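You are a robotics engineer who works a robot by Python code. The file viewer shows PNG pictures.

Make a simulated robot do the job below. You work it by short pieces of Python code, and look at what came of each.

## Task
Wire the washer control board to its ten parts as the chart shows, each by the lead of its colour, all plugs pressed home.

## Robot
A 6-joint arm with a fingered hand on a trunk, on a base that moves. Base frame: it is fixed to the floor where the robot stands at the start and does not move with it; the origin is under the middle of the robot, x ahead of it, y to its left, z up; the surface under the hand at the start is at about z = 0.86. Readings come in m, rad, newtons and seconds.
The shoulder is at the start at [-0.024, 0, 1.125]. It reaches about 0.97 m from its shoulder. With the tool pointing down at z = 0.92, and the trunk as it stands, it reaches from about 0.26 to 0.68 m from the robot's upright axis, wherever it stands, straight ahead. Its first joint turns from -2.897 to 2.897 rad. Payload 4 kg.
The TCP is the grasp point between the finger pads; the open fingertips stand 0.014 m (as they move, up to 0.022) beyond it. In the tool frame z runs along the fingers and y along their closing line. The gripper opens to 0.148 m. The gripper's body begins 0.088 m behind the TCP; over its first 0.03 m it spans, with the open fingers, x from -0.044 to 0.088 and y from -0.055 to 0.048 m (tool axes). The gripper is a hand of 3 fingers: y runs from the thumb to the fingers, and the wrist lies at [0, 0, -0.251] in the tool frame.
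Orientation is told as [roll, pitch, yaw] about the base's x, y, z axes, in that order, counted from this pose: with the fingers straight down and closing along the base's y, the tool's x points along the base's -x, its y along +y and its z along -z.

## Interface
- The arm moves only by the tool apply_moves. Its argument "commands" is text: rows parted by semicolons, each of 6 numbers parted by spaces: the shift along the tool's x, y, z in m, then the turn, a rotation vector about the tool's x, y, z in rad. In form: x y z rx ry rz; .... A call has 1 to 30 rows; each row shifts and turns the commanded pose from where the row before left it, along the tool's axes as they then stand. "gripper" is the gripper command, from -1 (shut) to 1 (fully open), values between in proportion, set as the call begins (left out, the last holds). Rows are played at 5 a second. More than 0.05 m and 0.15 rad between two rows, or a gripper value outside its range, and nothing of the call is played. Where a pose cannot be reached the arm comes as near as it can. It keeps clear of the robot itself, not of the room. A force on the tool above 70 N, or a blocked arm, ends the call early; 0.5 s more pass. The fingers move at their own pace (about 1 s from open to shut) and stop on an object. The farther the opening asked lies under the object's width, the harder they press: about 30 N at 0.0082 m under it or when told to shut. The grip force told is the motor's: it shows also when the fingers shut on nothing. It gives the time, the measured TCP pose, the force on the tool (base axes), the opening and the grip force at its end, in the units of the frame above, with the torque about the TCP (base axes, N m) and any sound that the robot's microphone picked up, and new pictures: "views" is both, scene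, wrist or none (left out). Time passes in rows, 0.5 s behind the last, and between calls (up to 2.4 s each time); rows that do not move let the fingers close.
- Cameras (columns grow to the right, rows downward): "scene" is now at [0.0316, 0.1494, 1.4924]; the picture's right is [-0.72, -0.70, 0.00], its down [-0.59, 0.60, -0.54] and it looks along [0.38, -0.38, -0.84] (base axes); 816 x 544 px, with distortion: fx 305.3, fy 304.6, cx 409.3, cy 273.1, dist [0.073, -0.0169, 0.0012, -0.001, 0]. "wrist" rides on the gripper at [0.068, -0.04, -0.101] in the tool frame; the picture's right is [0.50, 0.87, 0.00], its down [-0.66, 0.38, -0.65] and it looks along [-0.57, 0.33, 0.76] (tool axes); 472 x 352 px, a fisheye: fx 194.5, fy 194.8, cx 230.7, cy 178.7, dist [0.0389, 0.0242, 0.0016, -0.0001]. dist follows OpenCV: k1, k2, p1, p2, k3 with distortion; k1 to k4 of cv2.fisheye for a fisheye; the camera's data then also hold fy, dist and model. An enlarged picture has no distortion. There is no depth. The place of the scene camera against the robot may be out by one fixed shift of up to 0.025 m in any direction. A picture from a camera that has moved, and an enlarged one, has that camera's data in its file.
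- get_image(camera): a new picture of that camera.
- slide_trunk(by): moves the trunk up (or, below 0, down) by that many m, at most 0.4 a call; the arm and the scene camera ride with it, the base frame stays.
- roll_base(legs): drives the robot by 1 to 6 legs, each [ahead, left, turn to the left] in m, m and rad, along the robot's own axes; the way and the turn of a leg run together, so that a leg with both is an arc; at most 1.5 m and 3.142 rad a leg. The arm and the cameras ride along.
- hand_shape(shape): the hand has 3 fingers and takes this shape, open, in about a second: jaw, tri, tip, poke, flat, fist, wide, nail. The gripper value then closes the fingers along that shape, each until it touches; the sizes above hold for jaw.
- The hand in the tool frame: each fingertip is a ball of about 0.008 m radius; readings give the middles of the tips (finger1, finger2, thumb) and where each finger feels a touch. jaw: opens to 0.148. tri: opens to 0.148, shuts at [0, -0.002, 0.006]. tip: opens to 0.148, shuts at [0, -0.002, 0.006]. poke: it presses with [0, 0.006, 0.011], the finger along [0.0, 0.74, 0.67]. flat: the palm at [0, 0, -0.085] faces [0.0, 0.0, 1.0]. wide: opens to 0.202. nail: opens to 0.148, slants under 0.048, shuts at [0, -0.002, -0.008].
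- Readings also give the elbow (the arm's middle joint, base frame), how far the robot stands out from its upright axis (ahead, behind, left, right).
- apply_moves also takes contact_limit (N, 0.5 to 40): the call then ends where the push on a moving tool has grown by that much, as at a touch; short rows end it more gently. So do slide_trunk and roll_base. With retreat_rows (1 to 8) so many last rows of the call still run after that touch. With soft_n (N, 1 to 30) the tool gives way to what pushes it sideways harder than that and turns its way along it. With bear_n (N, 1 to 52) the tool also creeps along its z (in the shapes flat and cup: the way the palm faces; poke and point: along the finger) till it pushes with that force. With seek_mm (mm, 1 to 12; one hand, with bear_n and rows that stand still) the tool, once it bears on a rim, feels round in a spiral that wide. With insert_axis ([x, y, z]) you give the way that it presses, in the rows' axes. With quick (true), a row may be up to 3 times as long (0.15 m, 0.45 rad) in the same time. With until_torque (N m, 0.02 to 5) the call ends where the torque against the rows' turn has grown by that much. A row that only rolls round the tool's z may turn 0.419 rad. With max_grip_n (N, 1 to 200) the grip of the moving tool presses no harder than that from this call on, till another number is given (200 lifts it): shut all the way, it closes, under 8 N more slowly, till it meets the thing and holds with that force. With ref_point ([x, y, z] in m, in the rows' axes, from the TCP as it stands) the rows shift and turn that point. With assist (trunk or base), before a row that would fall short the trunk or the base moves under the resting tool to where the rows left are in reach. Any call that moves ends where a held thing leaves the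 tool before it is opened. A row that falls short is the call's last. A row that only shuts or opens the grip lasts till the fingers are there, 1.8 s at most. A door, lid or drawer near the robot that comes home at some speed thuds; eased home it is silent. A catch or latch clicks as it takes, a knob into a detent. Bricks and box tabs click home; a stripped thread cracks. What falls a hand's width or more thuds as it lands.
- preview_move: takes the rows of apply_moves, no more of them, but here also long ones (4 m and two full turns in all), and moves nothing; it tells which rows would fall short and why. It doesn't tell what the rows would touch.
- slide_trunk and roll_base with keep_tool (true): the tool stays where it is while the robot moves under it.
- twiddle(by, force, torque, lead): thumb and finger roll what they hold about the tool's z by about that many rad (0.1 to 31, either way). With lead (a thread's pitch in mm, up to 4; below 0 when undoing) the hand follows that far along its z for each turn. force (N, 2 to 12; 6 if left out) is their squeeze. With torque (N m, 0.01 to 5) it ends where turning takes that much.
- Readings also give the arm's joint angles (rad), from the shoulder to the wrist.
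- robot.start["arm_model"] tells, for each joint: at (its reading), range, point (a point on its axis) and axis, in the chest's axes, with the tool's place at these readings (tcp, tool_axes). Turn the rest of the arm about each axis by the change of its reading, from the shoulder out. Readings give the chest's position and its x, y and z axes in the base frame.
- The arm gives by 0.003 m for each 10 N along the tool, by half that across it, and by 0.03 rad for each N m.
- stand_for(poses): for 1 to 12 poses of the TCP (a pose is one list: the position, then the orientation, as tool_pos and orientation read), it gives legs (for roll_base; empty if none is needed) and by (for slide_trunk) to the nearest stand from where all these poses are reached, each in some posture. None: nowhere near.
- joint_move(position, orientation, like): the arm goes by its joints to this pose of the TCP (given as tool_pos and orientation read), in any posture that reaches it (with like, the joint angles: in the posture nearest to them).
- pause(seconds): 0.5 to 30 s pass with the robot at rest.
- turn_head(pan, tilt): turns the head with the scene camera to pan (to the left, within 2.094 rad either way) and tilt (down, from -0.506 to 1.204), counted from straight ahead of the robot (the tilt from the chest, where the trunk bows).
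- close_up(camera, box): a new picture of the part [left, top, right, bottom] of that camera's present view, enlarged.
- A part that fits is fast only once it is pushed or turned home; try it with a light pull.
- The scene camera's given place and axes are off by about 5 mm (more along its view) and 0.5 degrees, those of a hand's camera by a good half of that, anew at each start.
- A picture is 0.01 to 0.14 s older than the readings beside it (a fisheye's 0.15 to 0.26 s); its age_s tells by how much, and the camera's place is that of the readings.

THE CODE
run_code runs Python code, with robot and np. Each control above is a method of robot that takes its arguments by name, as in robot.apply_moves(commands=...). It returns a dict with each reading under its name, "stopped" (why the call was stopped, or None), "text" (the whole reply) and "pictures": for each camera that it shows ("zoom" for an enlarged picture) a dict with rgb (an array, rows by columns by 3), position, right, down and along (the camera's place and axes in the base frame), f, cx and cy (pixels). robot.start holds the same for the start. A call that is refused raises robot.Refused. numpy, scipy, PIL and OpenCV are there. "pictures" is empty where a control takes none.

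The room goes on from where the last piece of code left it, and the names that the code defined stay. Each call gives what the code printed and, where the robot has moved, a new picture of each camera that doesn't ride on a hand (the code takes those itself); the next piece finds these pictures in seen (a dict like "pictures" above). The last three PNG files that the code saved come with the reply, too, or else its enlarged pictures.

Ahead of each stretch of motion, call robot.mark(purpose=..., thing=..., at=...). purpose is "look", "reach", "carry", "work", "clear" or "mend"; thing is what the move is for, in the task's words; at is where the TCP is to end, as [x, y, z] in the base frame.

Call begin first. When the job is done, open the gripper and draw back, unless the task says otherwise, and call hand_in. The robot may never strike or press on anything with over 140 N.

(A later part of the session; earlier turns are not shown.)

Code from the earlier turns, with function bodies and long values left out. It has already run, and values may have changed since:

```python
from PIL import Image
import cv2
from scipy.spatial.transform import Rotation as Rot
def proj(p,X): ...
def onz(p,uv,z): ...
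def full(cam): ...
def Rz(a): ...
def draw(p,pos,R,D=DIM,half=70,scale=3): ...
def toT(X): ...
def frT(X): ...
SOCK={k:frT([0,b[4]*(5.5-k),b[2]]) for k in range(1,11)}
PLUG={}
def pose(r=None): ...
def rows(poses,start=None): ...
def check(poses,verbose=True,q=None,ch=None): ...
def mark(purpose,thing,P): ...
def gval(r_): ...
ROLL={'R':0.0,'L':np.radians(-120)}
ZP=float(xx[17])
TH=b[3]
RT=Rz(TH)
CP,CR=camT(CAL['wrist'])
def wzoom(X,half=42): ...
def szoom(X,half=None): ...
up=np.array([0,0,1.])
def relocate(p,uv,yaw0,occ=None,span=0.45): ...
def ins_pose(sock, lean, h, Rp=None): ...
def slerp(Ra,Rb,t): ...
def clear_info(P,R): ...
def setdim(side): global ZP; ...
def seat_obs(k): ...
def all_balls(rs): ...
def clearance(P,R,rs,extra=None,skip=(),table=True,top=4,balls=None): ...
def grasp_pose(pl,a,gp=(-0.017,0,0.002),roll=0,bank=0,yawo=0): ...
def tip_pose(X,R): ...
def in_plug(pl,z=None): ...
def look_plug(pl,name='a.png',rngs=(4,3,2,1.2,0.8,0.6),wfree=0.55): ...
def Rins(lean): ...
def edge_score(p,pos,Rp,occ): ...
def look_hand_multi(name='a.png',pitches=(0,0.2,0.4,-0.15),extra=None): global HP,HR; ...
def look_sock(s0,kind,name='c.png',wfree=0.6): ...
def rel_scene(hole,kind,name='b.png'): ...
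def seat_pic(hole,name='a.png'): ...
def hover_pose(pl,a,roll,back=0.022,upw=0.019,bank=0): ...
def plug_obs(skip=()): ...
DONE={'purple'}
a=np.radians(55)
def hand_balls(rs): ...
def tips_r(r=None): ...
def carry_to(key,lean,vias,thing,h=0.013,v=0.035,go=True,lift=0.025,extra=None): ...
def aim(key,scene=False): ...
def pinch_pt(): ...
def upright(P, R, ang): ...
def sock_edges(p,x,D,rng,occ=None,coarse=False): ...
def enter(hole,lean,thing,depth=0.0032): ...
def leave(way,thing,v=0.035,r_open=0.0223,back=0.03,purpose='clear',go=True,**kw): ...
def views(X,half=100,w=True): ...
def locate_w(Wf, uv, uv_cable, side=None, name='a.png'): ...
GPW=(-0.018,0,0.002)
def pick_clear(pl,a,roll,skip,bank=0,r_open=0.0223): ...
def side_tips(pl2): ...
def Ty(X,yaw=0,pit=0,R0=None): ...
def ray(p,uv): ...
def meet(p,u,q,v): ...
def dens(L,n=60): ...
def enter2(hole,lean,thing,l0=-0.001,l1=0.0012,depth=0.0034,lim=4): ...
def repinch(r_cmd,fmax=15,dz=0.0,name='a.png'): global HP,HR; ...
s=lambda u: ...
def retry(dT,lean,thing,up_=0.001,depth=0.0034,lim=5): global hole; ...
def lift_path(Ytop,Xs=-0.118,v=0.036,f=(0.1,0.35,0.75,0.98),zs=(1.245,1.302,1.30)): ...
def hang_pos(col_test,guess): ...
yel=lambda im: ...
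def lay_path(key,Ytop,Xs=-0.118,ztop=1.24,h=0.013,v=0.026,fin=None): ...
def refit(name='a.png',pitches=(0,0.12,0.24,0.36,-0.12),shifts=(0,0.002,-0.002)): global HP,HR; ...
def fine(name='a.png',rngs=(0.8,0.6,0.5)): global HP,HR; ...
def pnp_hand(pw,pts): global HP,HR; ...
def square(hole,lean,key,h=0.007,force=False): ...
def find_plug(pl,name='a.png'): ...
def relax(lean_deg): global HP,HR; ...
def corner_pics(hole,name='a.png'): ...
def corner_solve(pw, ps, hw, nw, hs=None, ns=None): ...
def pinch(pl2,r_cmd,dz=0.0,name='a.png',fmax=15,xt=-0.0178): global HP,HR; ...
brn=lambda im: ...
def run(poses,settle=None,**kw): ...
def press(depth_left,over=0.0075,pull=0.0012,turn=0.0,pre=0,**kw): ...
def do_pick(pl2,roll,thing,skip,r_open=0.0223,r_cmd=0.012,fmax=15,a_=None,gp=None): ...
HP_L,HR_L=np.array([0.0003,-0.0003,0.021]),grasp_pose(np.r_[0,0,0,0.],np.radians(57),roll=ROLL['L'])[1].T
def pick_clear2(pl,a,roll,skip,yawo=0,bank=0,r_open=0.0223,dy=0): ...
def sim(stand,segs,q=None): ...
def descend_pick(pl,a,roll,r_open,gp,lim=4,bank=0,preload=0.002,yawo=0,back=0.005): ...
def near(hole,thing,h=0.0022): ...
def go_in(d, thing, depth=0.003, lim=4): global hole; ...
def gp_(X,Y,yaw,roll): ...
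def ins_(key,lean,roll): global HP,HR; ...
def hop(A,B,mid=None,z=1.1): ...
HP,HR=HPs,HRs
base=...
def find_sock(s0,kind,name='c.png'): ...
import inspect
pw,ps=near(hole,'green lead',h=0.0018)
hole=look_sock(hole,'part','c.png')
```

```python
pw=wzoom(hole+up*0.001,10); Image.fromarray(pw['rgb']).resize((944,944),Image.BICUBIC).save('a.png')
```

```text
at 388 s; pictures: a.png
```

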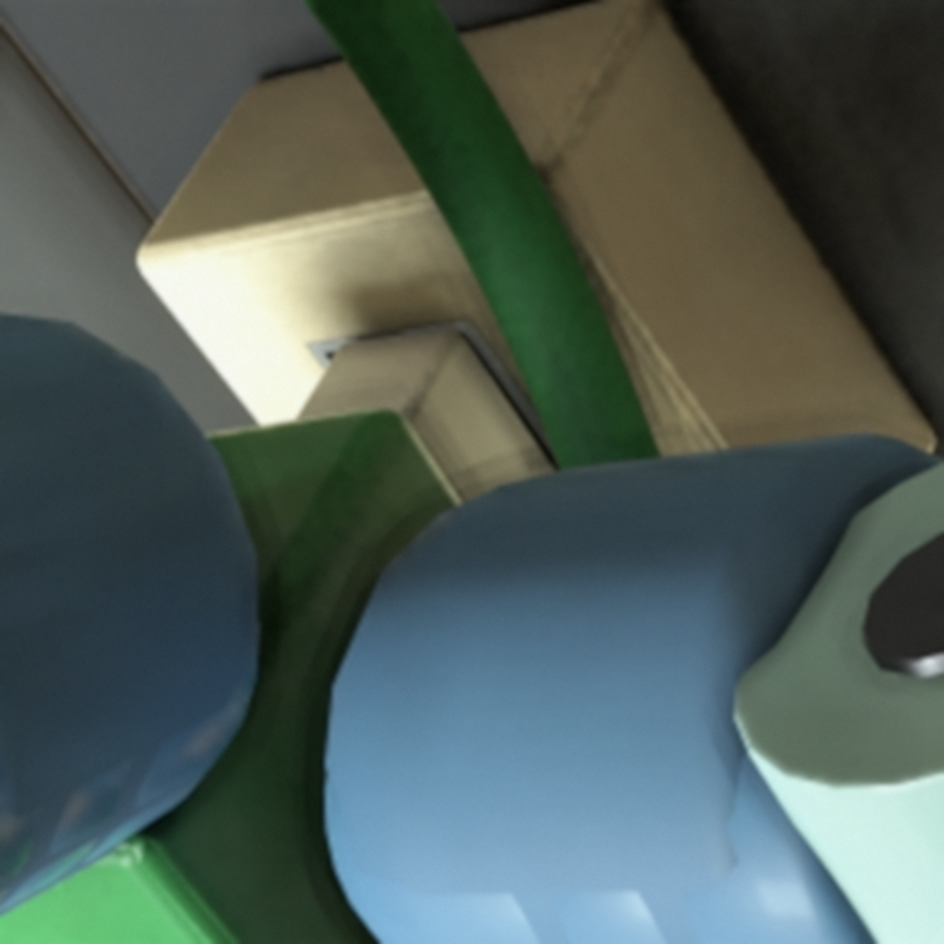

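```python
z=hole[2]
A_=onz(pw,np.array([(397,412),(463,328),(455,337),(412,410),(320,347),(332,355)])/2,z); v=(A_[0]-pw['position'])@RT; sl=v/-v[2]
for c in A_: print((c-A_[1])@RT*1000)
print(sl)
```

```text
[ 3.9115 -6.7223  0.    ]
[0. 0. 0.]
[ 0.3947 -0.7383  0.    ]
[ 3.9125 -5.8242  0.    ]
[-0.1641 -8.2602  0.    ]
[ 0.354  -7.9349  0.    ]
[ 0.8258 -1.236  -1.    ]
at 388 s; pictures: none, as the robot has not moved
```

```python
def press2(depth_left,lat=(0,0),over=0.0075,pull=0.0012,turn=0.0,pre=0,**kw):
    P0_,R=pose(); P=P0_+RT@np.r_[lat,0]; tot=depth_left+over; k=int(np.ceil(tot/0.0022))
    def at(d,f):
        P_,R_=upright(P,R,turn*f); return P_-up*d,R_
    pp=[at(0.0004*(i+1),0.1*(i+1)) for i in range(pre)]+[at(tot*(i+1)/k,min(1,(i+1+pre*0.3)/3)) for i in range(k)]+[at(tot,1)]
    pp+=[at(depth_left+over*0.45,1)]+[at(depth_left-pull,1)]*3
    r=run(pp,contact_limit=25,**kw); print('sunk',(pose()[0]-P0_)@RT); return r
mark('work','green lead',pose()[0]-up*0.007)
r=press2(0.0065,lat=(0.0006,-0.0004),over=0.008,pull=0.0022,turn=np.radians(33-28),pre=2,gripper=gval(0.010),max_grip_n=16)
seat_pic(hole)
```

```text
t 390.7 stop None T [0.1516 0.0624 0.9451] F [-0.5, 1.1, -6.2] M [0.04, 0.0, -0.03] gap 0.0153 gf 15.8
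    {'mean force': [0.51, -0.83, -5.3], 'fingertips': [[0.0027, 0.0009, 0.0002], [-0.0122, 0.0114, 0.0065], [-0.0004, -0.0146, 0.006]], 'touch': [[-0.0031, 0.0026, 0.0077], [-0.0104, 0.0063, 0.0053], [-0.0023, -0.0097, 0.0054]], 'joint angles': [-0.321, 0.843, 0.0, 1.119, -0.546, 1.232, 0.066], "joints allow a turn about the tool's z of": [2.793, -2.967], 'heard': 'snap', 'stops so far': 1}
sunk [ 0.0013 -0.0041 -0.0051]
at 391 s; pictures: scene, a.png
```

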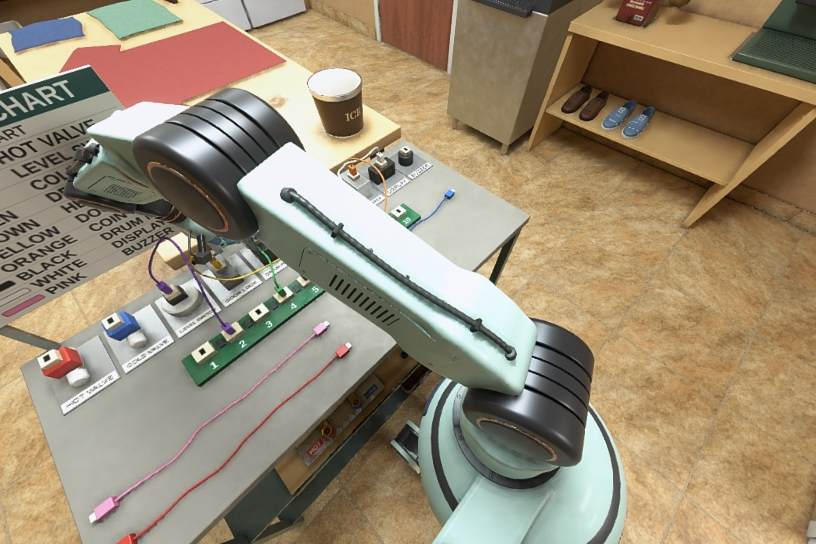

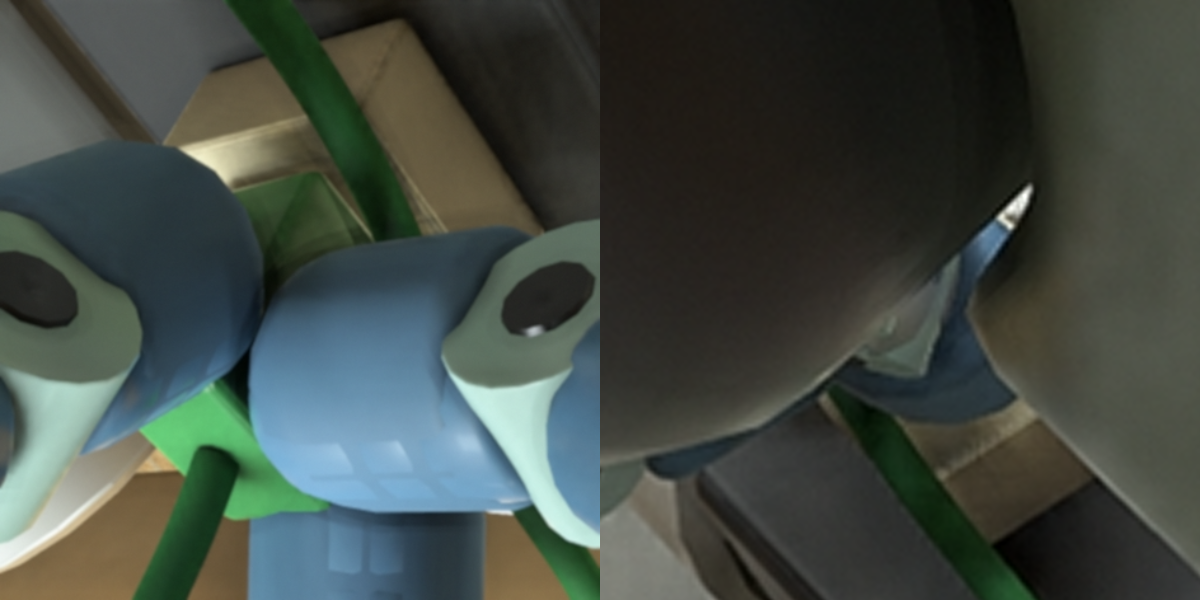

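```python
seat_obs('drain'); DONE.add('green')
pl=PLUG[('pink','R')]
S=full('scene'); ps=szoom(pl[:3],20); Image.fromarray(draw(ps,pl[:3],Rz(pl[3]),half=150,scale=2)).save('a.png')
Ph,Rh=hover_pose(pl,a,ROLL['R']); P,R=pose()
print(toT(Ph), Rot.from_matrix(Rh@R.T).as_rotvec()@RT)
way=[(frT((0.125,0.09,1.06)),slerp(R,Rh,0.1)),(frT((0.01,0.11,1.11)),slerp(R,Rh,0.45)),(frT((-0.09,0.12,1.02)),slerp(R,Rh,0.85)),(Ph+up*0.04-Rz(pl[3])[:,0]*0.015,Rh),(Ph,Rh)]
pp=leave(way,'pink lead',purpose='reach',go=False)
clear_info(Ph,Rh); print(pick_clear(pl,a,ROLL['R'],[('pink','R')]))
for P_,R_ in pp[::3]: print(toT(P_),'cam',toT(P_+R_@CP),'wrist',toT(P_-R_[:,2]*0.251))
```

```text
[-0.1186  0.105   0.8979] [-0.4554  0.7488  0.8131]
n 18 ikerr 0.0000 max dq [0.05 0.07 0.   0.11 0.02 0.08 0.06] end q [-0.74  0.77  0.    1.85 -0.75  1.33 -0.27] min|q6| 1.23
path clear (16.3, 'table', 25)
  wrist [-0.1216  0.3106  1.0419] cam [-0.19    0.1658  0.9899] maxX fingers -0.069 low 0.879 tilt 55.0
[(19.4, 'board', 35), (np.float64(24.3), 'redR', 0), (50.4, 's3', 35)]
[0.1516 0.0624 0.9461] cam [0.0794 0.1481 1.0148] wrist [0.1417 0.179  1.1681]
[0.1434 0.0836 1.0158] cam [0.0704 0.1681 1.0852] wrist [0.1364 0.2042 1.2358]
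[0.0853 0.0992 1.0886] cam [0.0098 0.1781 1.1617] wrist [0.0894 0.2393 1.2969]
[-0.0122  0.1128  1.1044] cam [-0.0889  0.1838  1.1841] wrist [-0.0017  0.2804  1.2909]
[-0.0853  0.1198  1.028 ] cam [-0.1597  0.1839  1.1153] wrist [-0.0797  0.3128  1.1884]
[-0.1193  0.1195  0.933 ] cam [-0.1908  0.1803  1.025 ] wrist [-0.1224  0.3251  1.0769]
at 391 s; pictures: a.png
```

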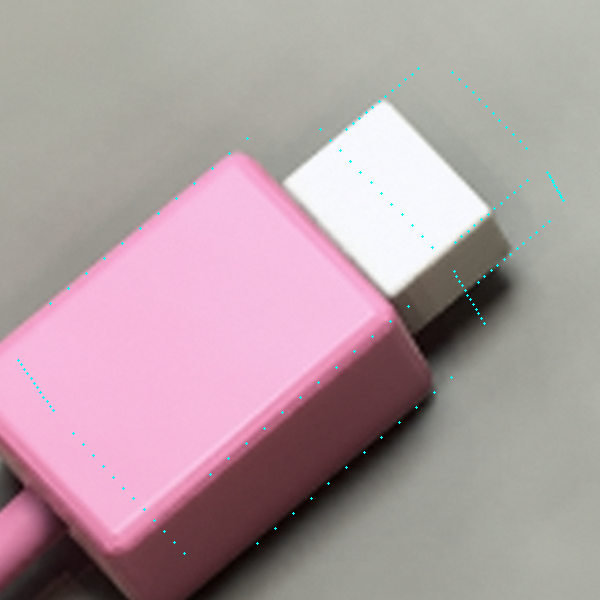

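```python
pp=leave(way,'pink lead',purpose='reach')
pl2=find_plug(pl)
```

```text
n 18 ikerr 0.0000 max dq [0.05 0.07 0.   0.11 0.02 0.08 0.06] end q [-0.74  0.77  0.    1.85 -0.75  1.33 -0.27] min|q6| 1.23
path clear (16.3, 'table', 25)
t 394.8 stop None T [-0.1188  0.1089  0.8995] F [0.4, -0.6, 0.2] M [0.0, 0.0, 0.02] gap 0.0289 gf 0.1
    {'mean force': [0.58, 0.11, -0.04], 'fingertips': [[0.0185, 0.0111, 0.0059], [-0.0193, 0.0112, 0.0059], [-0.0004, -0.0215, 0.0061]], 'joint angles': [-0.75, 0.764, 0.0, 1.841, -0.74, 1.333, -0.265], "joints allow a turn about the tool's z of": [3.142, -2.618], 'stops so far': 1}
score 59.24301755946493 [0.     0.0036 0.    ]
plug moved by [ 0.     -0.     -0.0001] -0.001 fit 0.036 free dz -0.0001 0.034 | T [-0.1179  0.0697  0.8666] yaw -1.557
at 395 s; pictures: scene, a.png
```

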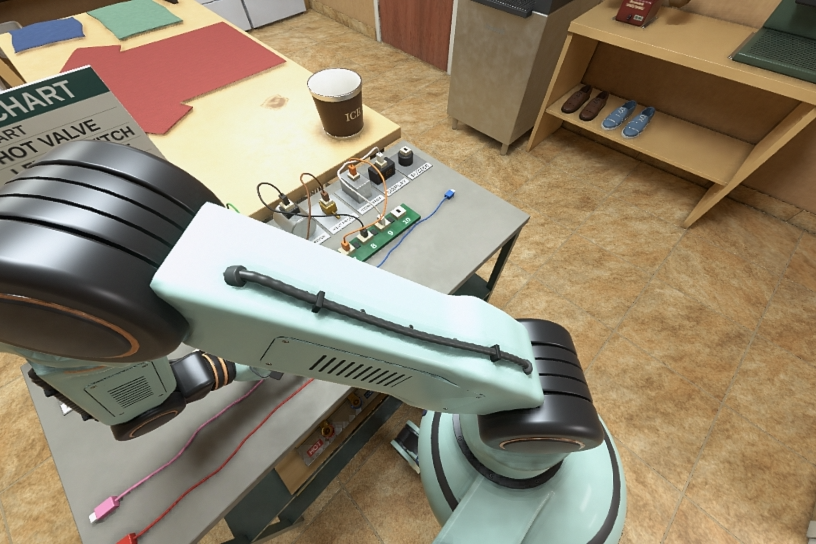

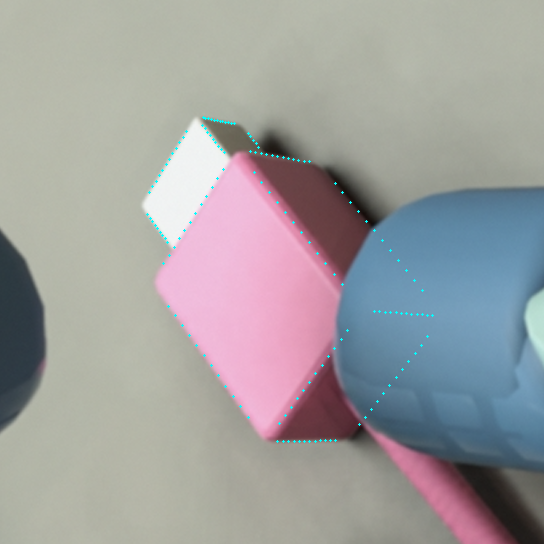

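```python
pb=szoom(SOCK['buzzer']+RT[:,1]*0.02,22); 
im=pb['rgb'].copy()
for k in ('buzzer','display'):
    u=proj(pb,SOCK[k])[0]; cv2.circle(im,(int(u[0]),int(u[1])),3,(255,0,0),-1)
Image.fromarray(im).save('c.png')
pl3=do_pick(pl2,ROLL['R'],'pink lead',[('pink','R')],0.0223,0.012,15)
```

```text
[(19.3, 'board', 35), (np.float64(26.0), 'redR', 0), (50.3, 's3', 35)]
t 398.2 stop None T [-0.1158  0.0863  0.8795] F [0.6, 0.0, 8.2] M [0.02, -0.04, 0.01] gap 0.0291 gf 0.0
    {'fingertips': [[0.0198, 0.0101, 0.0052], [-0.0186, 0.0098, 0.0047], [-0.0004, -0.0215, 0.0061]], 'touch': [[0.0219, 0.017, 0.0108], [-0.0217, 0.016, 0.0107], None], 'joint angles': [-0.709, 0.792, 0.0, 1.874, -0.784, 1.279, -0.241], "joints allow a turn about the tool's z of": [3.142, -2.618], 'a touch in row 10; it went on from row 11': '', 'stops so far': 1}
off target [ 0.0024 -0.0004  0.0007] tips z [0.0081, 0.0086, 0.0334]
plug moved by [0.0006 0.0017 0.0001] -0.001 fit 0.043 free dz -0.0 0.043 | T [-0.1174  0.0714  0.8667] yaw -1.558
[[-0.0164 -0.018   0.0016]
 [-0.0166  0.0204  0.0021]]
t 399.4 stop None T [-0.119   0.0867  0.8766] F [-0.5, 0.9, 0.2] M [0.01, 0.02, 0.01] gap 0.0199 gf 15.5
    {'mean force': [-0.05, 0.2, 0.86], 'fingertips': [[0.0142, 0.0034, 0.0032], [-0.0144, 0.0032, 0.0035], [0.0007, -0.0074, 0.0012]], 'touch': [[0.0092, 0.0031, 0.0033], [-0.0091, 0.0034, 0.0023], [0.0001, -0.0035, 0.004]], 'joint angles': [-0.712, 0.799, 0.0, 1.874, -0.782, 1.274, -0.236], "joints allow a turn about the tool's z of": [3.142, -2.618], 'stops so far': 1}
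in hand shift [ 0.      0.      0.0001  0.0006  0.0012 -0.0015] fit 0.041 score 30
   lean 37.2 deg
   tip [-0.0153 -0.0142  0.0024] touch [-0.0152 -0.0092  0.0024]
   tip [-0.0156  0.0144  0.0015] touch [-0.0165  0.0091  0.0023]
   tip [-0.0107 -0.0003  0.0118] touch [-0.0108  0.0001  0.007 ]
[ 0.0003 -0.0045  0.0168]
at 399 s; pictures: scene, c.png, b.png, a.png
```

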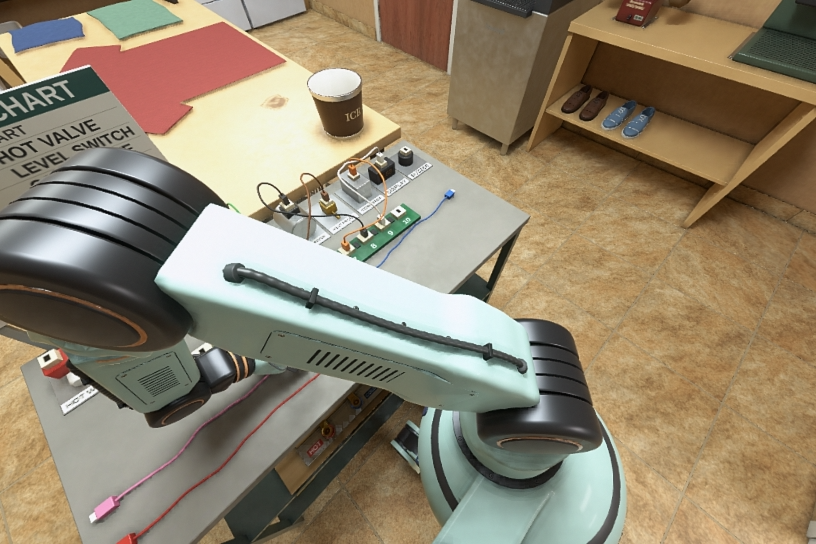

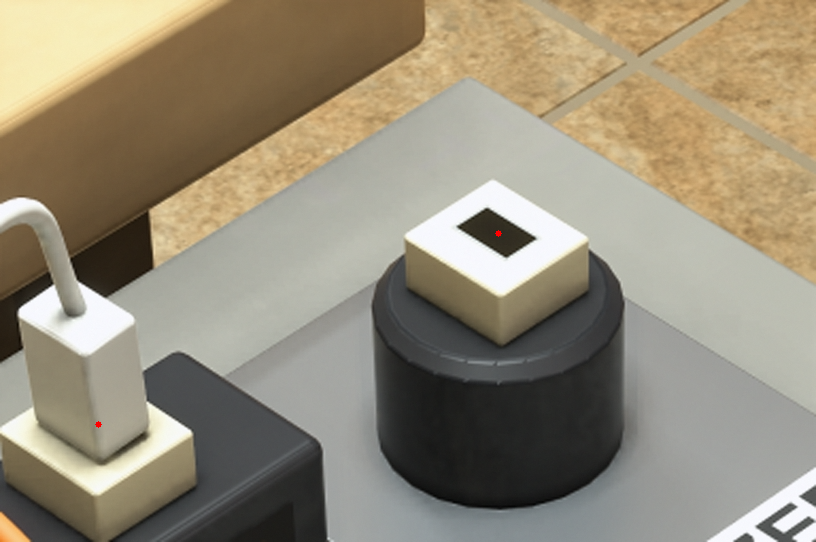

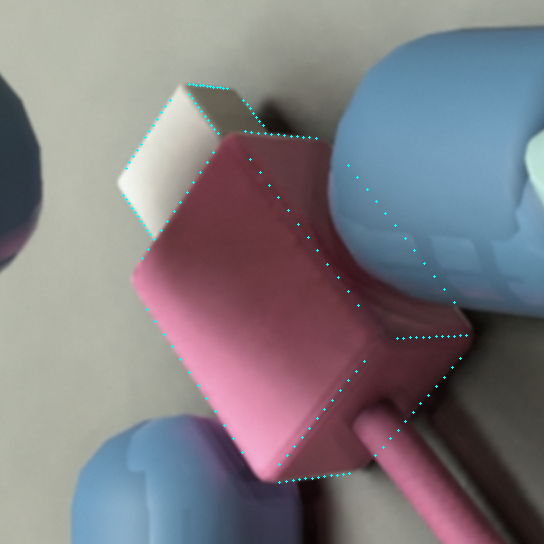

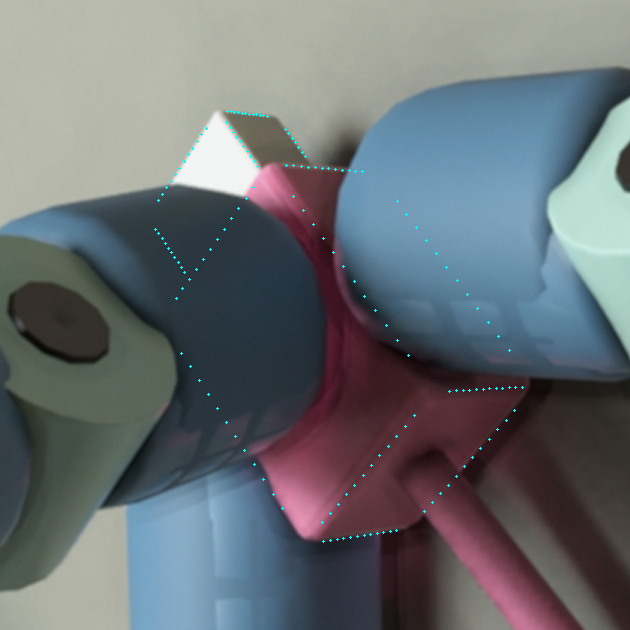

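```python
relax(35)
vias=[((-0.122,0.04,0.935),0.06),((-0.125,-0.10,0.965),0.35),((-0.125,-0.25,0.98),0.75),((-0.112,-0.315,0.98),0.95),((-0.05,-0.305,0.965),1.0)]
pp=carry_to(10,-1,vias,'pink lead',h=0.014,go=False)
for P_,R_ in pp[::3]: print(toT(P_),'cam',toT(P_+R_@CP),'wrist',toT(P_-R_[:,2]*0.251))
r=robot.preview_move(commands='; '.join(rows(pp)[:30])); print(r['text'][:200])
```

```text
lean 35.000000402655985
n 21 ikerr 0.0000 max dq [0.17 0.11 0.   0.16 0.27 0.16 0.39] end q [ 0.7   0.83  0.    1.31  0.55  1.37 -2.56] min|q6| 0.58
path clear (25.0, 's10', 75) seat [(2.1, 's10', 75), (15.5, 'board', 70), (26.7, 'c9', 51)]
  wrist [ 0.0002 -0.4206  1.1316] cam [-0.069  -0.3707  0.9864] maxX fingers 0.051 low 0.911 tilt 35.0
[-0.119   0.0867  0.8895] cam [-0.1902  0.1477  0.9816] wrist [-0.1215  0.2925  1.0332]
[-0.1228  0.0201  0.9417] cam [-0.194   0.065   1.0426] wrist [-0.1255  0.1996  1.1171]
[-0.1248 -0.081   0.9624] cam [-0.1958 -0.0706  1.0725] wrist [-0.1277  0.034   1.1855]
[-0.1277 -0.1692  0.9742] cam [-0.1983 -0.1967  1.0816] wrist [-0.1302 -0.1355  1.2229]
[-0.1252 -0.2485  0.98  ] cam [-0.1952 -0.3113  1.0719] wrist [-0.1268 -0.3012  1.2254]
[-0.1102 -0.3158  0.9797] cam [-0.1794 -0.4054  1.0465] wrist [-0.1104 -0.4451  1.1948]
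[-0.0064 -0.2812  0.9533] cam [-0.0754 -0.3753  1.0138] wrist [-0.0063 -0.4251  1.1589]
every row is in reach
fingertips at the last pose, as now bent (base frame): [[0.49, -0.547, 0.924], [0.517, -0.553, 0.925], [0.501, -0.56, 0.92]]
at 399 s; pictures: scene
```

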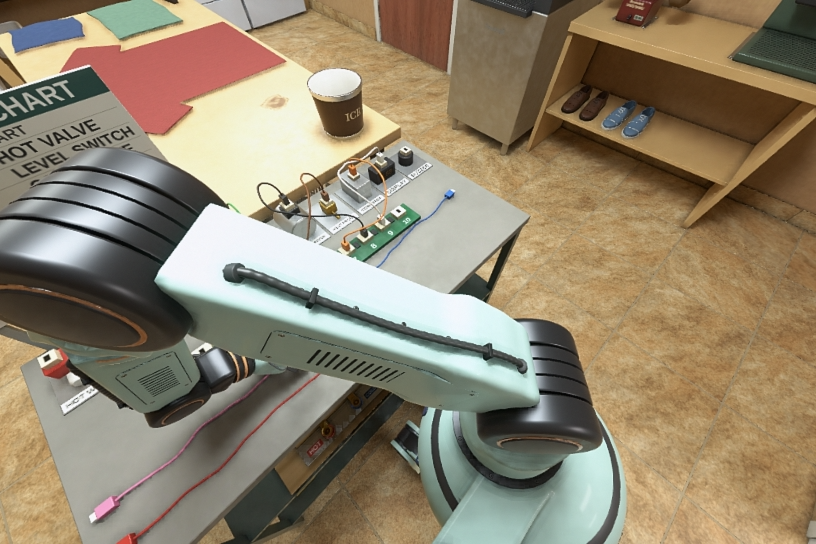

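```python
pp=carry_to(10,-1,vias,'pink lead',h=0.014,go=True,v=0.028)
refit(pitches=(0,0.12,-0.12),shifts=(0,)); hole=find_sock(SOCK[10],'board')
```

```text
n 24 ikerr 0.0000 max dq [0.16 0.11 0.   0.16 0.26 0.16 0.37] end q [ 0.7   0.83  0.    1.31  0.55  1.37 -2.56] min|q6| 0.57
path clear (25.0, 's10', 75) seat [(2.1, 's10', 75), (15.5, 'board', 70), (26.7, 'c9', 51)]
  wrist [ 0.0002 -0.4206  1.1316] cam [-0.069  -0.3707  0.9864] maxX fingers 0.051 low 0.911 tilt 35.0
t 404.8 stop None T [ 0.0033 -0.2763  0.9252] F [0.5, -0.7, 0.6] M [-0.01, -0.01, 0.01] gap 0.0182 gf 14.9
    {'mean force': [-0.26, -0.08, -0.24], 'fingertips': [[0.0143, 0.0041, 0.0034], [-0.0139, 0.0044, 0.0043], [0.0004, -0.0067, 0.0009]], 'touch': [[0.0094, 0.004, 0.0048], [-0.0091, 0.0033, 0.0044], [-0.0003, -0.002, 0.0057]], 'joint angles': [0.7, 0.843, 0.0, 1.297, 0.548, 1.372, -2.562], "joints allow a turn about the tool's z of": [5.411, -0.349], 'stops so far': 1}
in hand shift [-0.0001 -0.      0.0001 -0.0018  0.001  -0.0003] fit 0.018 score 33
   lean 32.9 deg
   tip [-0.0154 -0.014   0.0001] touch [-0.0144 -0.0091 -0.0004]
   tip [-0.0157  0.0142  0.0001] touch [-0.0149  0.0094  0.0009]
   tip [-0.0121 -0.0003  0.0109] touch [-0.0106  0.0006  0.0044]
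socket shift [0.0002 0.0001 0.    ] yaw 0.003 fit 0.022 | free [-0.0005 -0.0009  0.001 ] 0.011 [8 8 8 8] | nose-hole [ 0.0027 -0.0003  0.0124]
at 405 s; pictures: scene, a.png, c.png
```

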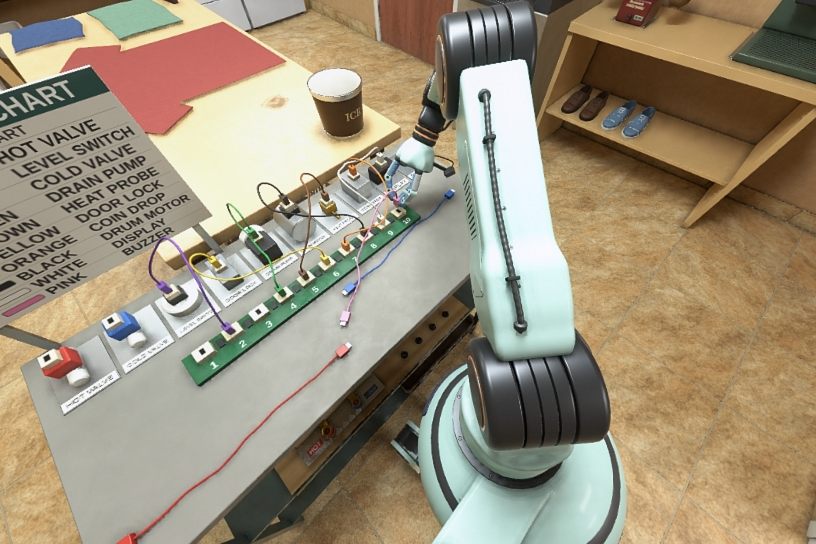

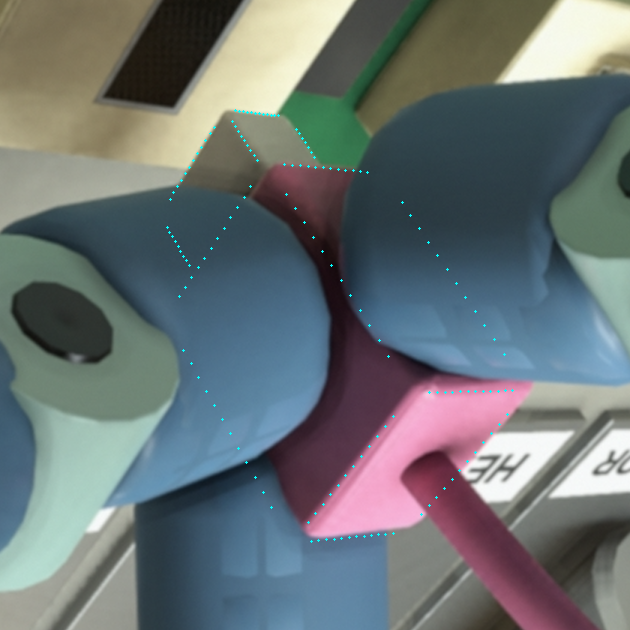

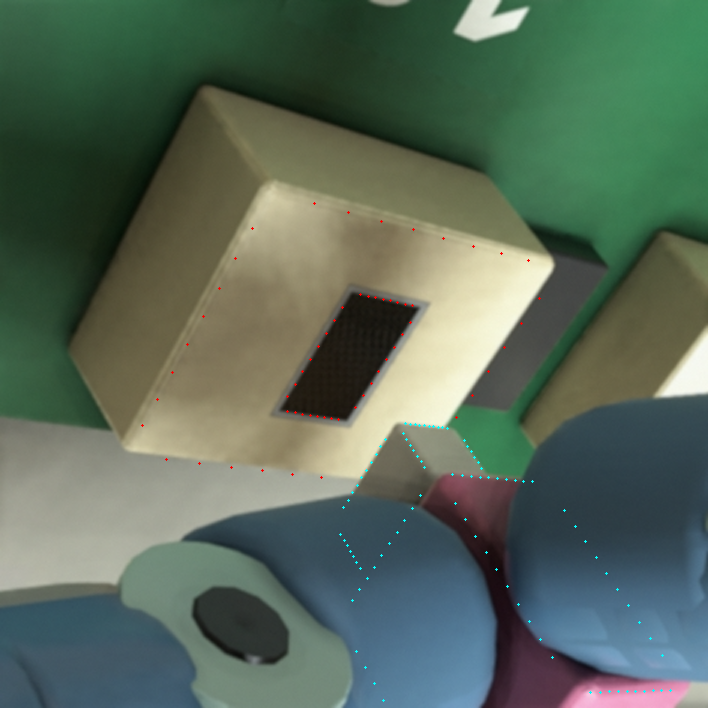

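```python
hole=square(hole,-1,10,h=0.0075)
pw,ps=near(hole,'pink lead',h=0.0018)
```

```text
turn 0.073
t 405.8 stop None T [-0.0005 -0.2755  0.9199] F [0.3, -0.4, -0.4] M [-0.02, -0.01, -0.02] gap 0.0182 gf 14.8
    {'mean force': [-0.43, 0.02, -0.32], 'fingertips': [[0.0143, 0.0041, 0.0034], [-0.0139, 0.0044, 0.0043], [0.0001, -0.0082, 0.0018]], 'touch': [[0.0092, 0.0045, 0.0041], [-0.0095, 0.0039, 0.0041], [0.0, -0.0025, 0.0058]], 'joint angles': [0.702, 0.803, 0.0, 1.377, 0.557, 1.286, -2.538], "joints allow a turn about the tool's z of": [5.411, -0.349], 'stops so far': 1}
fine [ 0.0003  0.0002  0.0003  0.0049 -0.019   0.0008] fit 0.032 score 31 lean 34.0
   tip [-0.0157 -0.0142  0.0002] touch [-0.0155 -0.0091 -0.0004]
   tip [-0.0159  0.014   0.0001] touch [-0.0157  0.0096  0.0005]
   tip [-0.0106 -0.0001  0.0116] touch [-0.0105  0.0002  0.0047]
socket shift [-0.001  -0.0003  0.    ] yaw -0.000 fit 0.015 | free [-0.0004  0.0005 -0.0008] 0.008 [3 8 5 8] | nose-hole [-0.0001 -0.0014  0.0073]
t 406.6 stop None T [-0.0016 -0.2731  0.916 ] F [-0.1, 0.8, 0.1] M [0.02, 0.02, 0.01] gap 0.0179 gf 15.2
    {'mean force': [0.51, 0.31, 0.12], 'fingertips': [[0.0143, 0.0041, 0.0034], [-0.0139, 0.0044, 0.0043], [0.0001, -0.0082, 0.0018]], 'touch': [[0.0088, 0.0035, 0.0036], [-0.0096, 0.0037, 0.0041], [0.0003, -0.002, 0.0055]], 'joint angles': [0.698, 0.806, 0.0, 1.386, 0.559, 1.276, -2.543], "joints allow a turn about the tool's z of": [5.411, -0.349], 'stops so far': 1}
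[-0.0011  0.001   0.0034]
at 407 s; pictures: scene, c.png, a.png
```

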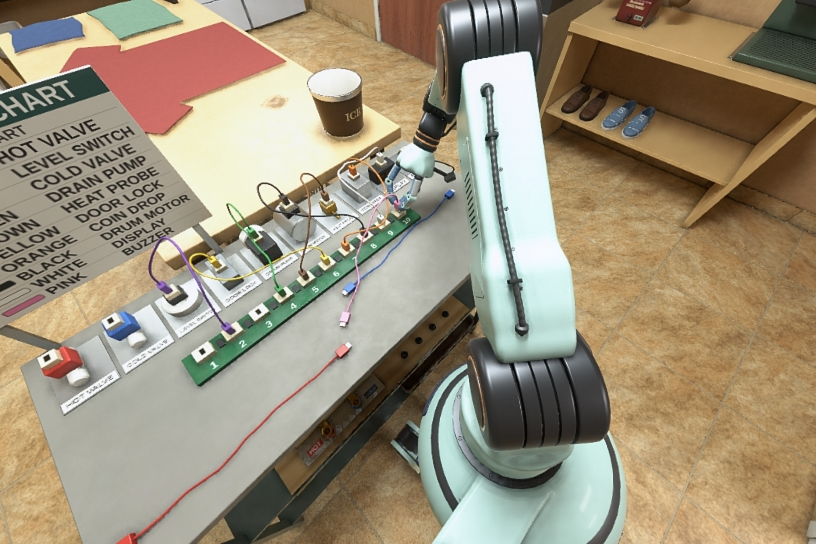

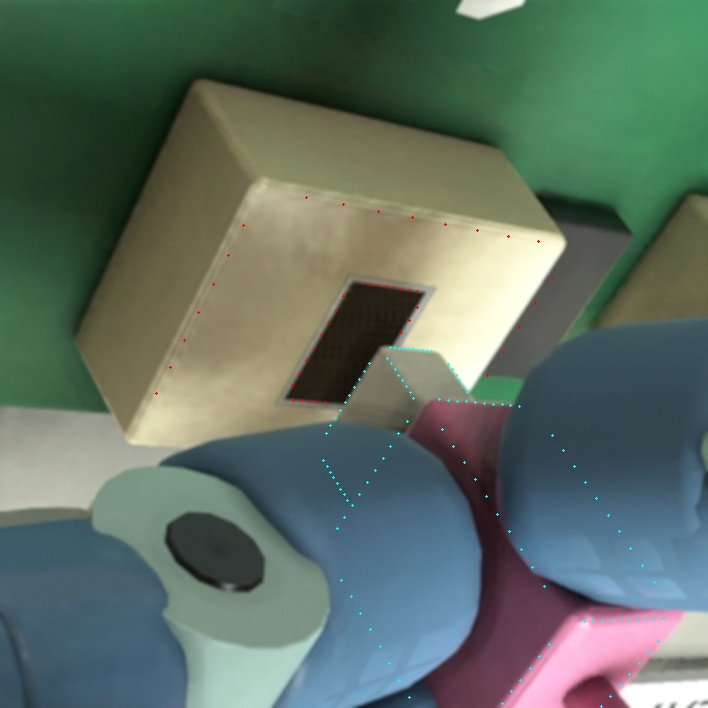

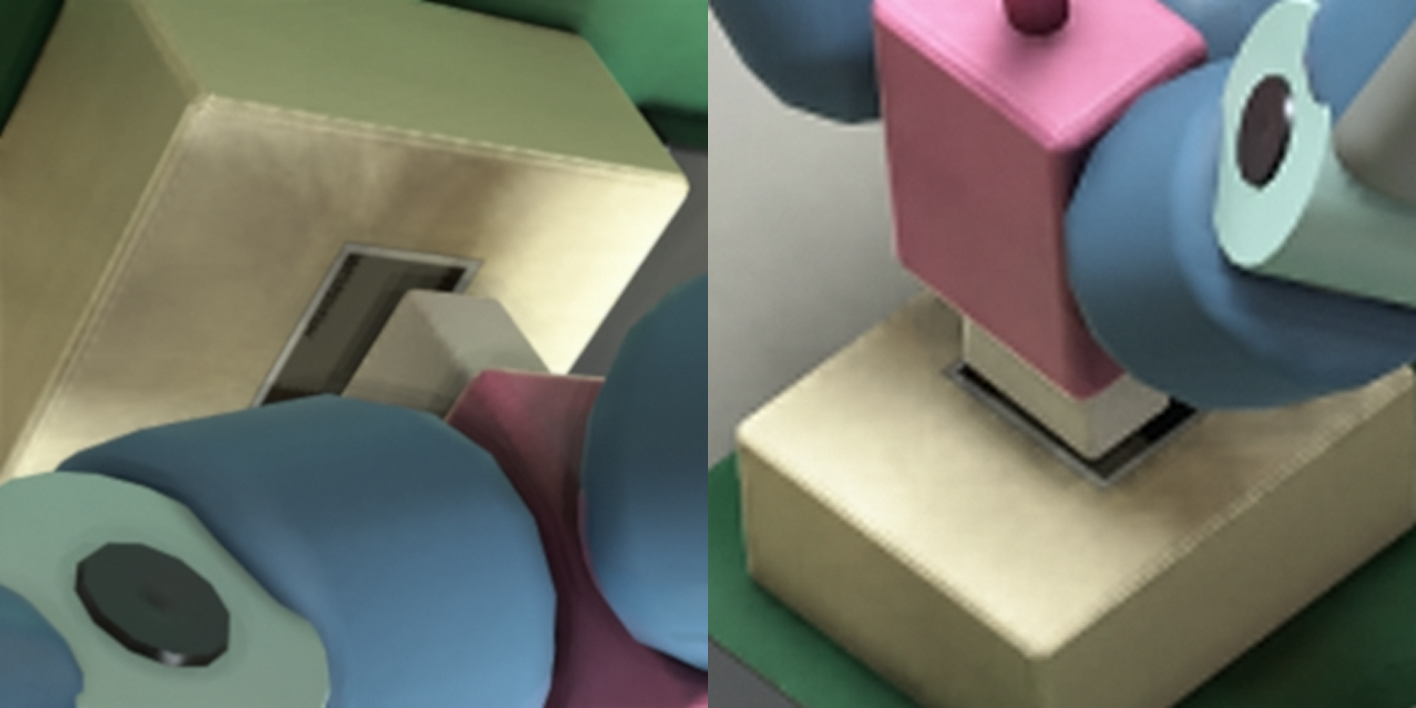

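```python
d=corner_solve(pw,ps,(471,265),(497,300),(1104,479),(1092,459))
```

```text
wrist [2.1672 3.3232 0.    ] scene [ 1.7725 -0.6653  0.    ] height 2.3162626000358313 -> [0.2873 0.8143 2.3163]
at 407 s; pictures: none, as the robot has not moved
```

```python
go_in(np.array([-0.0005,0.0014,0.0023]),'pink lead')
```

```text
t 408.4 stop None T [-0.0007 -0.2749  0.9104] F [1.0, -0.6, 3.4] M [0.01, -0.03, 0.01] gap 0.0179 gf 14.8
    {'mean force': [0.09, -0.31, 2.57], 'fingertips': [[0.0143, 0.0041, 0.0034], [-0.0139, 0.0044, 0.0043], [0.0001, -0.0082, 0.0018]], 'touch': [[0.0091, 0.0038, 0.0037], [-0.0091, 0.0039, 0.005], [0.0004, -0.0019, 0.0056]], 'joint angles': [0.698, 0.817, 0.0, 1.381, 0.56, 1.271, -2.546], "joints allow a turn about the tool's z of": [5.411, -0.349], 'stops so far': 1}
[ 0.0004 -0.0003 -0.0033]
at 408 s; pictures: scene, a.png
```

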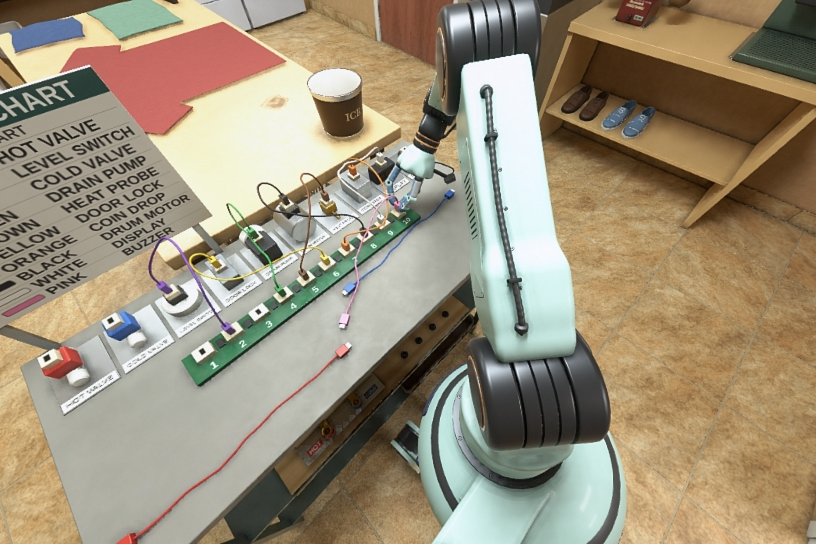

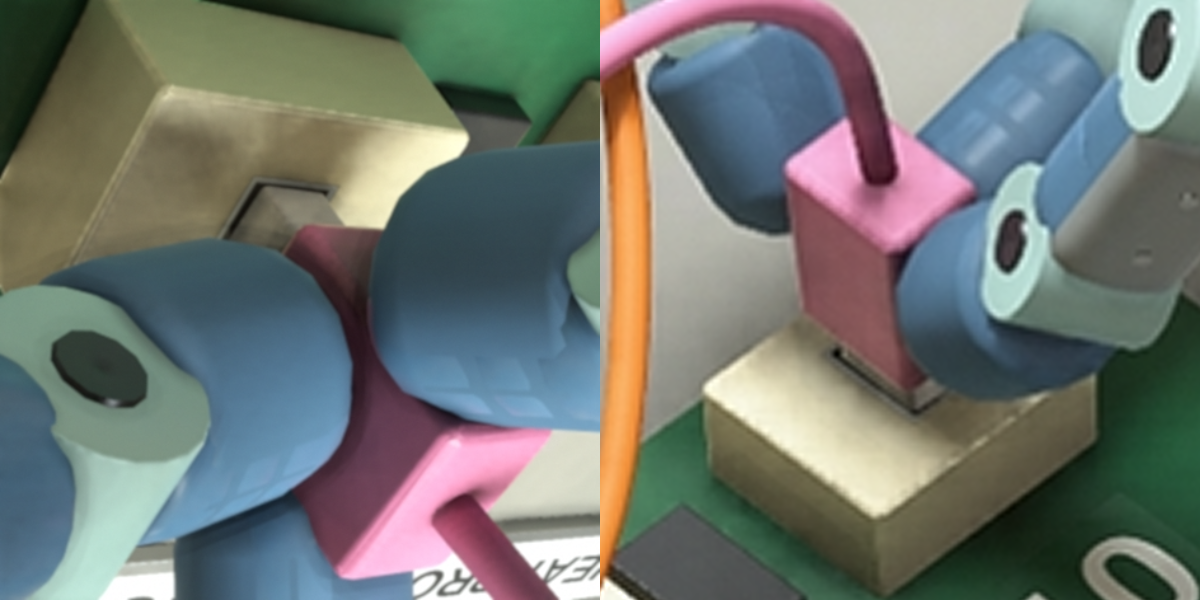

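```python
mark('work','pink lead',pose()[0]-up*0.006)
r=press(0.0058,over=0.008,pull=0.0022,turn=np.radians(34-28),pre=1,gripper=gval(0.010),max_grip_n=16)
seat_pic(hole)
```

```text
t 411.5 stop None T [-0.0001 -0.2748  0.9054] F [-0.6, 1.4, -5.6] M [-0.02, 0.02, -0.01] gap 0.0185 gf 15.8
    {'mean force': [0.36, 0.62, -5.29], 'fingertips': [[0.0142, 0.0032, 0.0044], [-0.0147, 0.0028, 0.0043], [0.0001, -0.0076, 0.0012]], 'touch': [[0.009, 0.0021, 0.004], [-0.0095, 0.0033, 0.0043], [0.0003, -0.0014, 0.0046]], 'joint angles': [0.67, 0.768, 0.0, 1.45, 0.511, 1.154, -2.52], "joints allow a turn about the tool's z of": [5.411, -0.349], 'heard': 'snap', 'stops so far': 1}
sunk [ 0.0006  0.0001 -0.005 ]
at 412 s; pictures: scene, a.png
```

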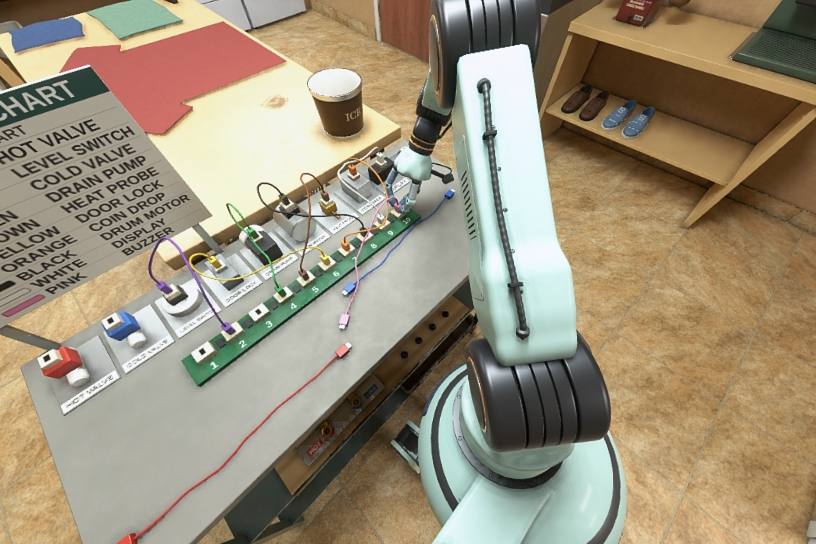

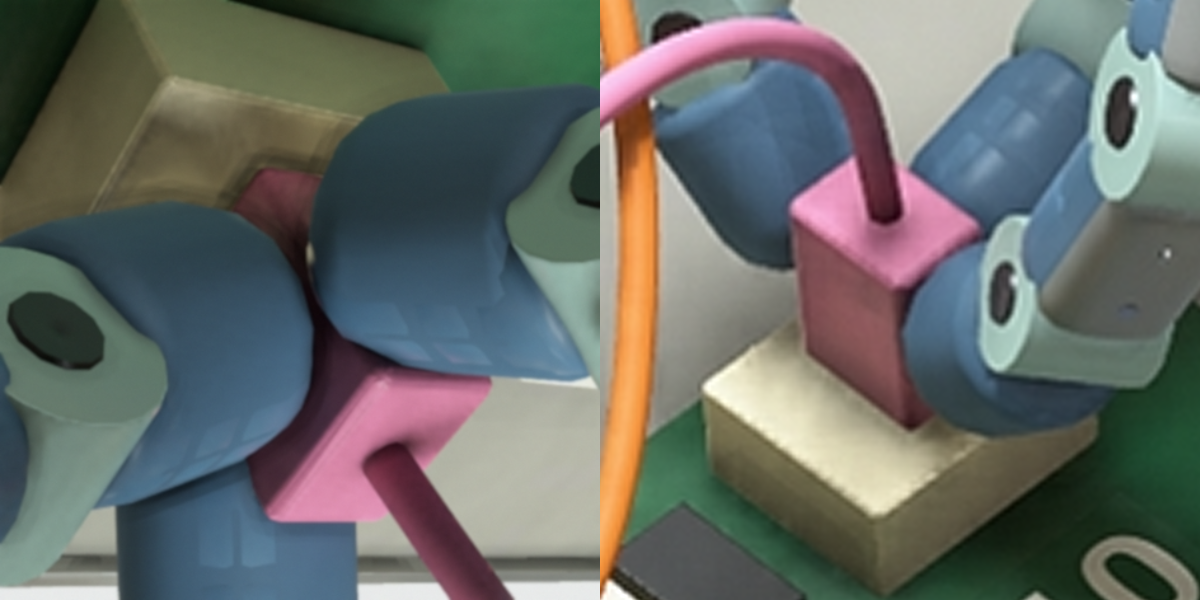

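```python
seat_obs(10); PLUG.pop(('pink','R'),None)
Sf=full('scene'); c=onz(Sf,[344,320],ZP+0.006)[0]; print(toT(c))
ps=szoom(c,36); Image.fromarray(ps['rgb']).save('a.png')
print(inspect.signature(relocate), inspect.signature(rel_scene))
```

```text
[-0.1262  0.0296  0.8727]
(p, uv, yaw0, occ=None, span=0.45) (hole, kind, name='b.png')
at 412 s; pictures: a.png
```

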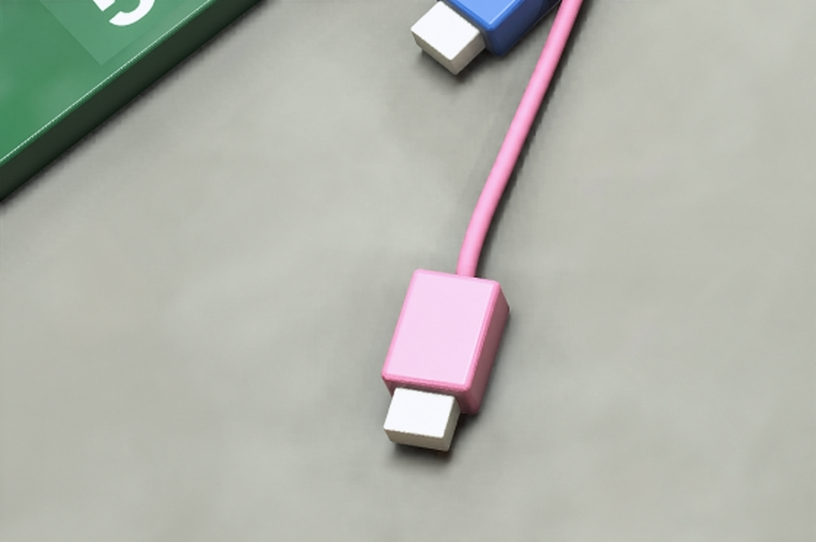

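```python
c=onz(ps,[443,330],ZP+0.0062)[0]; cb=onz(ps,[457,275],ZP+0.0062)[0]; yaw=np.arctan2(*(c-cb)[[1,0]])
pl=relocate(ps,np.array([443,330.]),yaw); Image.fromarray(draw(ps,pl[:3],Rz(pl[3]),half=150,scale=2)).save('a.png')
print(toT(pl[:3]),pl[3]-TH); PLUG[('pink','L')]=pl
for rl in 'LR':
    print(rl,pick_clear(pl,a,ROLL[rl],[('pink','L')])); Pg,Rg=grasp_pose(pl,a,gp=GPW,roll=ROLL[rl]); clear_info(Pg,Rg)
print(toT(PLUG[('blue','L')][:3]))
```

```text
[-0.1456  0.0423  0.8667] 2.1741658724917245
L [(np.float64(15.0), 'blueL', 0), (16.8, 'board', 35), (34.9, 'plug_6', 81)]
  wrist [-0.0193 -0.1409  1.0229] cam [-0.1588 -0.0616  0.9719] maxX fingers -0.052 low 0.862 tilt 55.0
R [(np.float64(15.0), 'blueL', 0), (16.8, 'board', 9), (34.9, 'plug_6', 79)]
  wrist [-0.0193 -0.1409  1.0229] cam [-0.0428  0.0175  0.9709] maxX fingers -0.052 low 0.862 tilt 55.0
[-0.0851 -0.017   0.8667]
at 412 s; pictures: a.png
```

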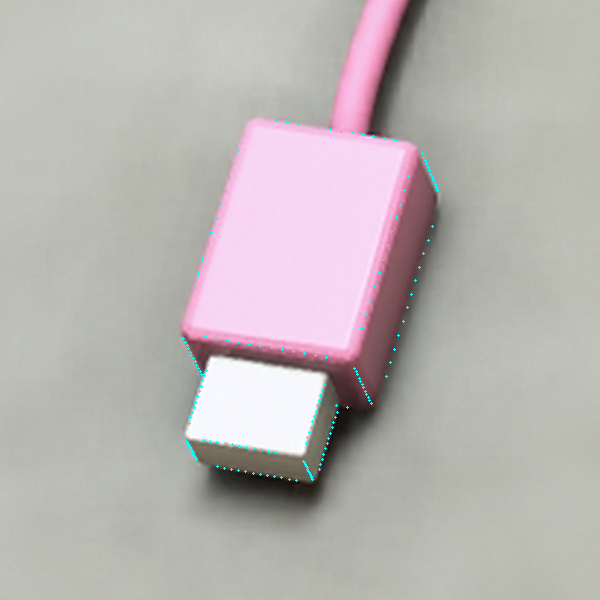

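```python
Ph,Rh=hover_pose(pl,a,ROLL['L']); P,R=pose()
print(toT(Ph), Rot.from_matrix(Rh@R.T).as_rotvec()@RT)
way=[(frT((-0.03,-0.275,0.99)),slerp(R,Rh,0.08)),(frT((-0.10,-0.17,1.04)),slerp(R,Rh,0.45)),(frT((-0.122,-0.05,0.99)),slerp(R,Rh,0.85)),(Ph+up*0.03-Rz(pl[3])[:,0]*0.008,Rh),(Ph,Rh)]
pp=leave(way,'pink lead',purpose='reach',go=False)
bl={'blueL':((-0.095,-0.042,0.85),(-0.075,-0.007,0.874))}
print(clearance(Ph,Rh,None,balls=all_balls([0.0223]*3),extra=bl))
for P_,R_ in pp[::3]: print(toT(P_),'cam',toT(P_+R_@CP),'wrist',toT(P_-R_[:,2]*0.251))
hp,hr=HP.copy(),HR.copy(); HP,HR=HP_L.copy(),HR_L.copy()
Pi,Ri=ins_pose(SOCK['buzzer'],1,-0.009); print(clearance(Pi,Ri,[0.005,0.0155,0.015],top=4)); clear_info(Pi,Ri)
Pg,Rg=grasp_pose(pl,a,gp=GPW,roll=ROLL['L']); Q,e=check(pp,verbose=False)
sim(base[:2],[('carry',hop((Pg,Rg),(Pi,Ri),mid=(-0.03,-0.25,1.15)))],q=Q[-1])
HP,HR=hp,hr
```

```text
[-0.1235  0.0102  0.8979] [ 0.228   0.7969 -0.21  ]
n 17 ikerr 0.0000 max dq [0.06 0.08 0.   0.07 0.04 0.06 0.08] end q [ 0.28  0.73  0.    1.85  0.6   1.32 -1.84] min|q6| 1.15
path clear (16.3, 'table', 51)
[(14.2, 'blueL', 40), (16.3, 'table', 51), (20.6, 'board', 35), (35.4, 'plug_6', 29)]
[-0.0001 -0.2748  0.9064] cam [-0.0742 -0.3555  0.979 ] wrist [-0.0082 -0.3872  1.1307]
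[-0.0165 -0.2832  0.9717] cam [-0.0887 -0.364   1.0462] wrist [-0.0174 -0.398   1.1949]
[-0.0733 -0.2245  1.0273] cam [-0.1345 -0.3062  1.1101] wrist [-0.0386 -0.3521  1.2407]
[-0.1089 -0.1324  1.0332] cam [-0.1553 -0.2165  1.1229] wrist [-0.0359 -0.2766  1.2253]
[-0.1224 -0.043   0.9848] cam [-0.1526 -0.1309  1.0778] wrist [-0.0173 -0.2046  1.1456]
[-0.1214  0.0086  0.9098] cam [-0.1442 -0.0814  1.0028] wrist [-0.0047 -0.1607  1.0537]
[(1.1, 'buzzer_s', 25), (11.3, 'plug_display', 5), (13.1, 'buzzer', 25), (17.0, 'display', 13)]
  wrist [ 0.1529 -0.302   1.1352] cam [ 0.0831 -0.3478  0.989 ] maxX fingers 0.204 low 0.905 tilt 33.0
carry      err 0.0000 dq 0.13 min|q6| 0.97 max q4 1.97 [ 0.42  1.02  0.    0.87 -0.58  0.97 -0.64]
at 412 s; pictures: none, as the robot has not moved
```

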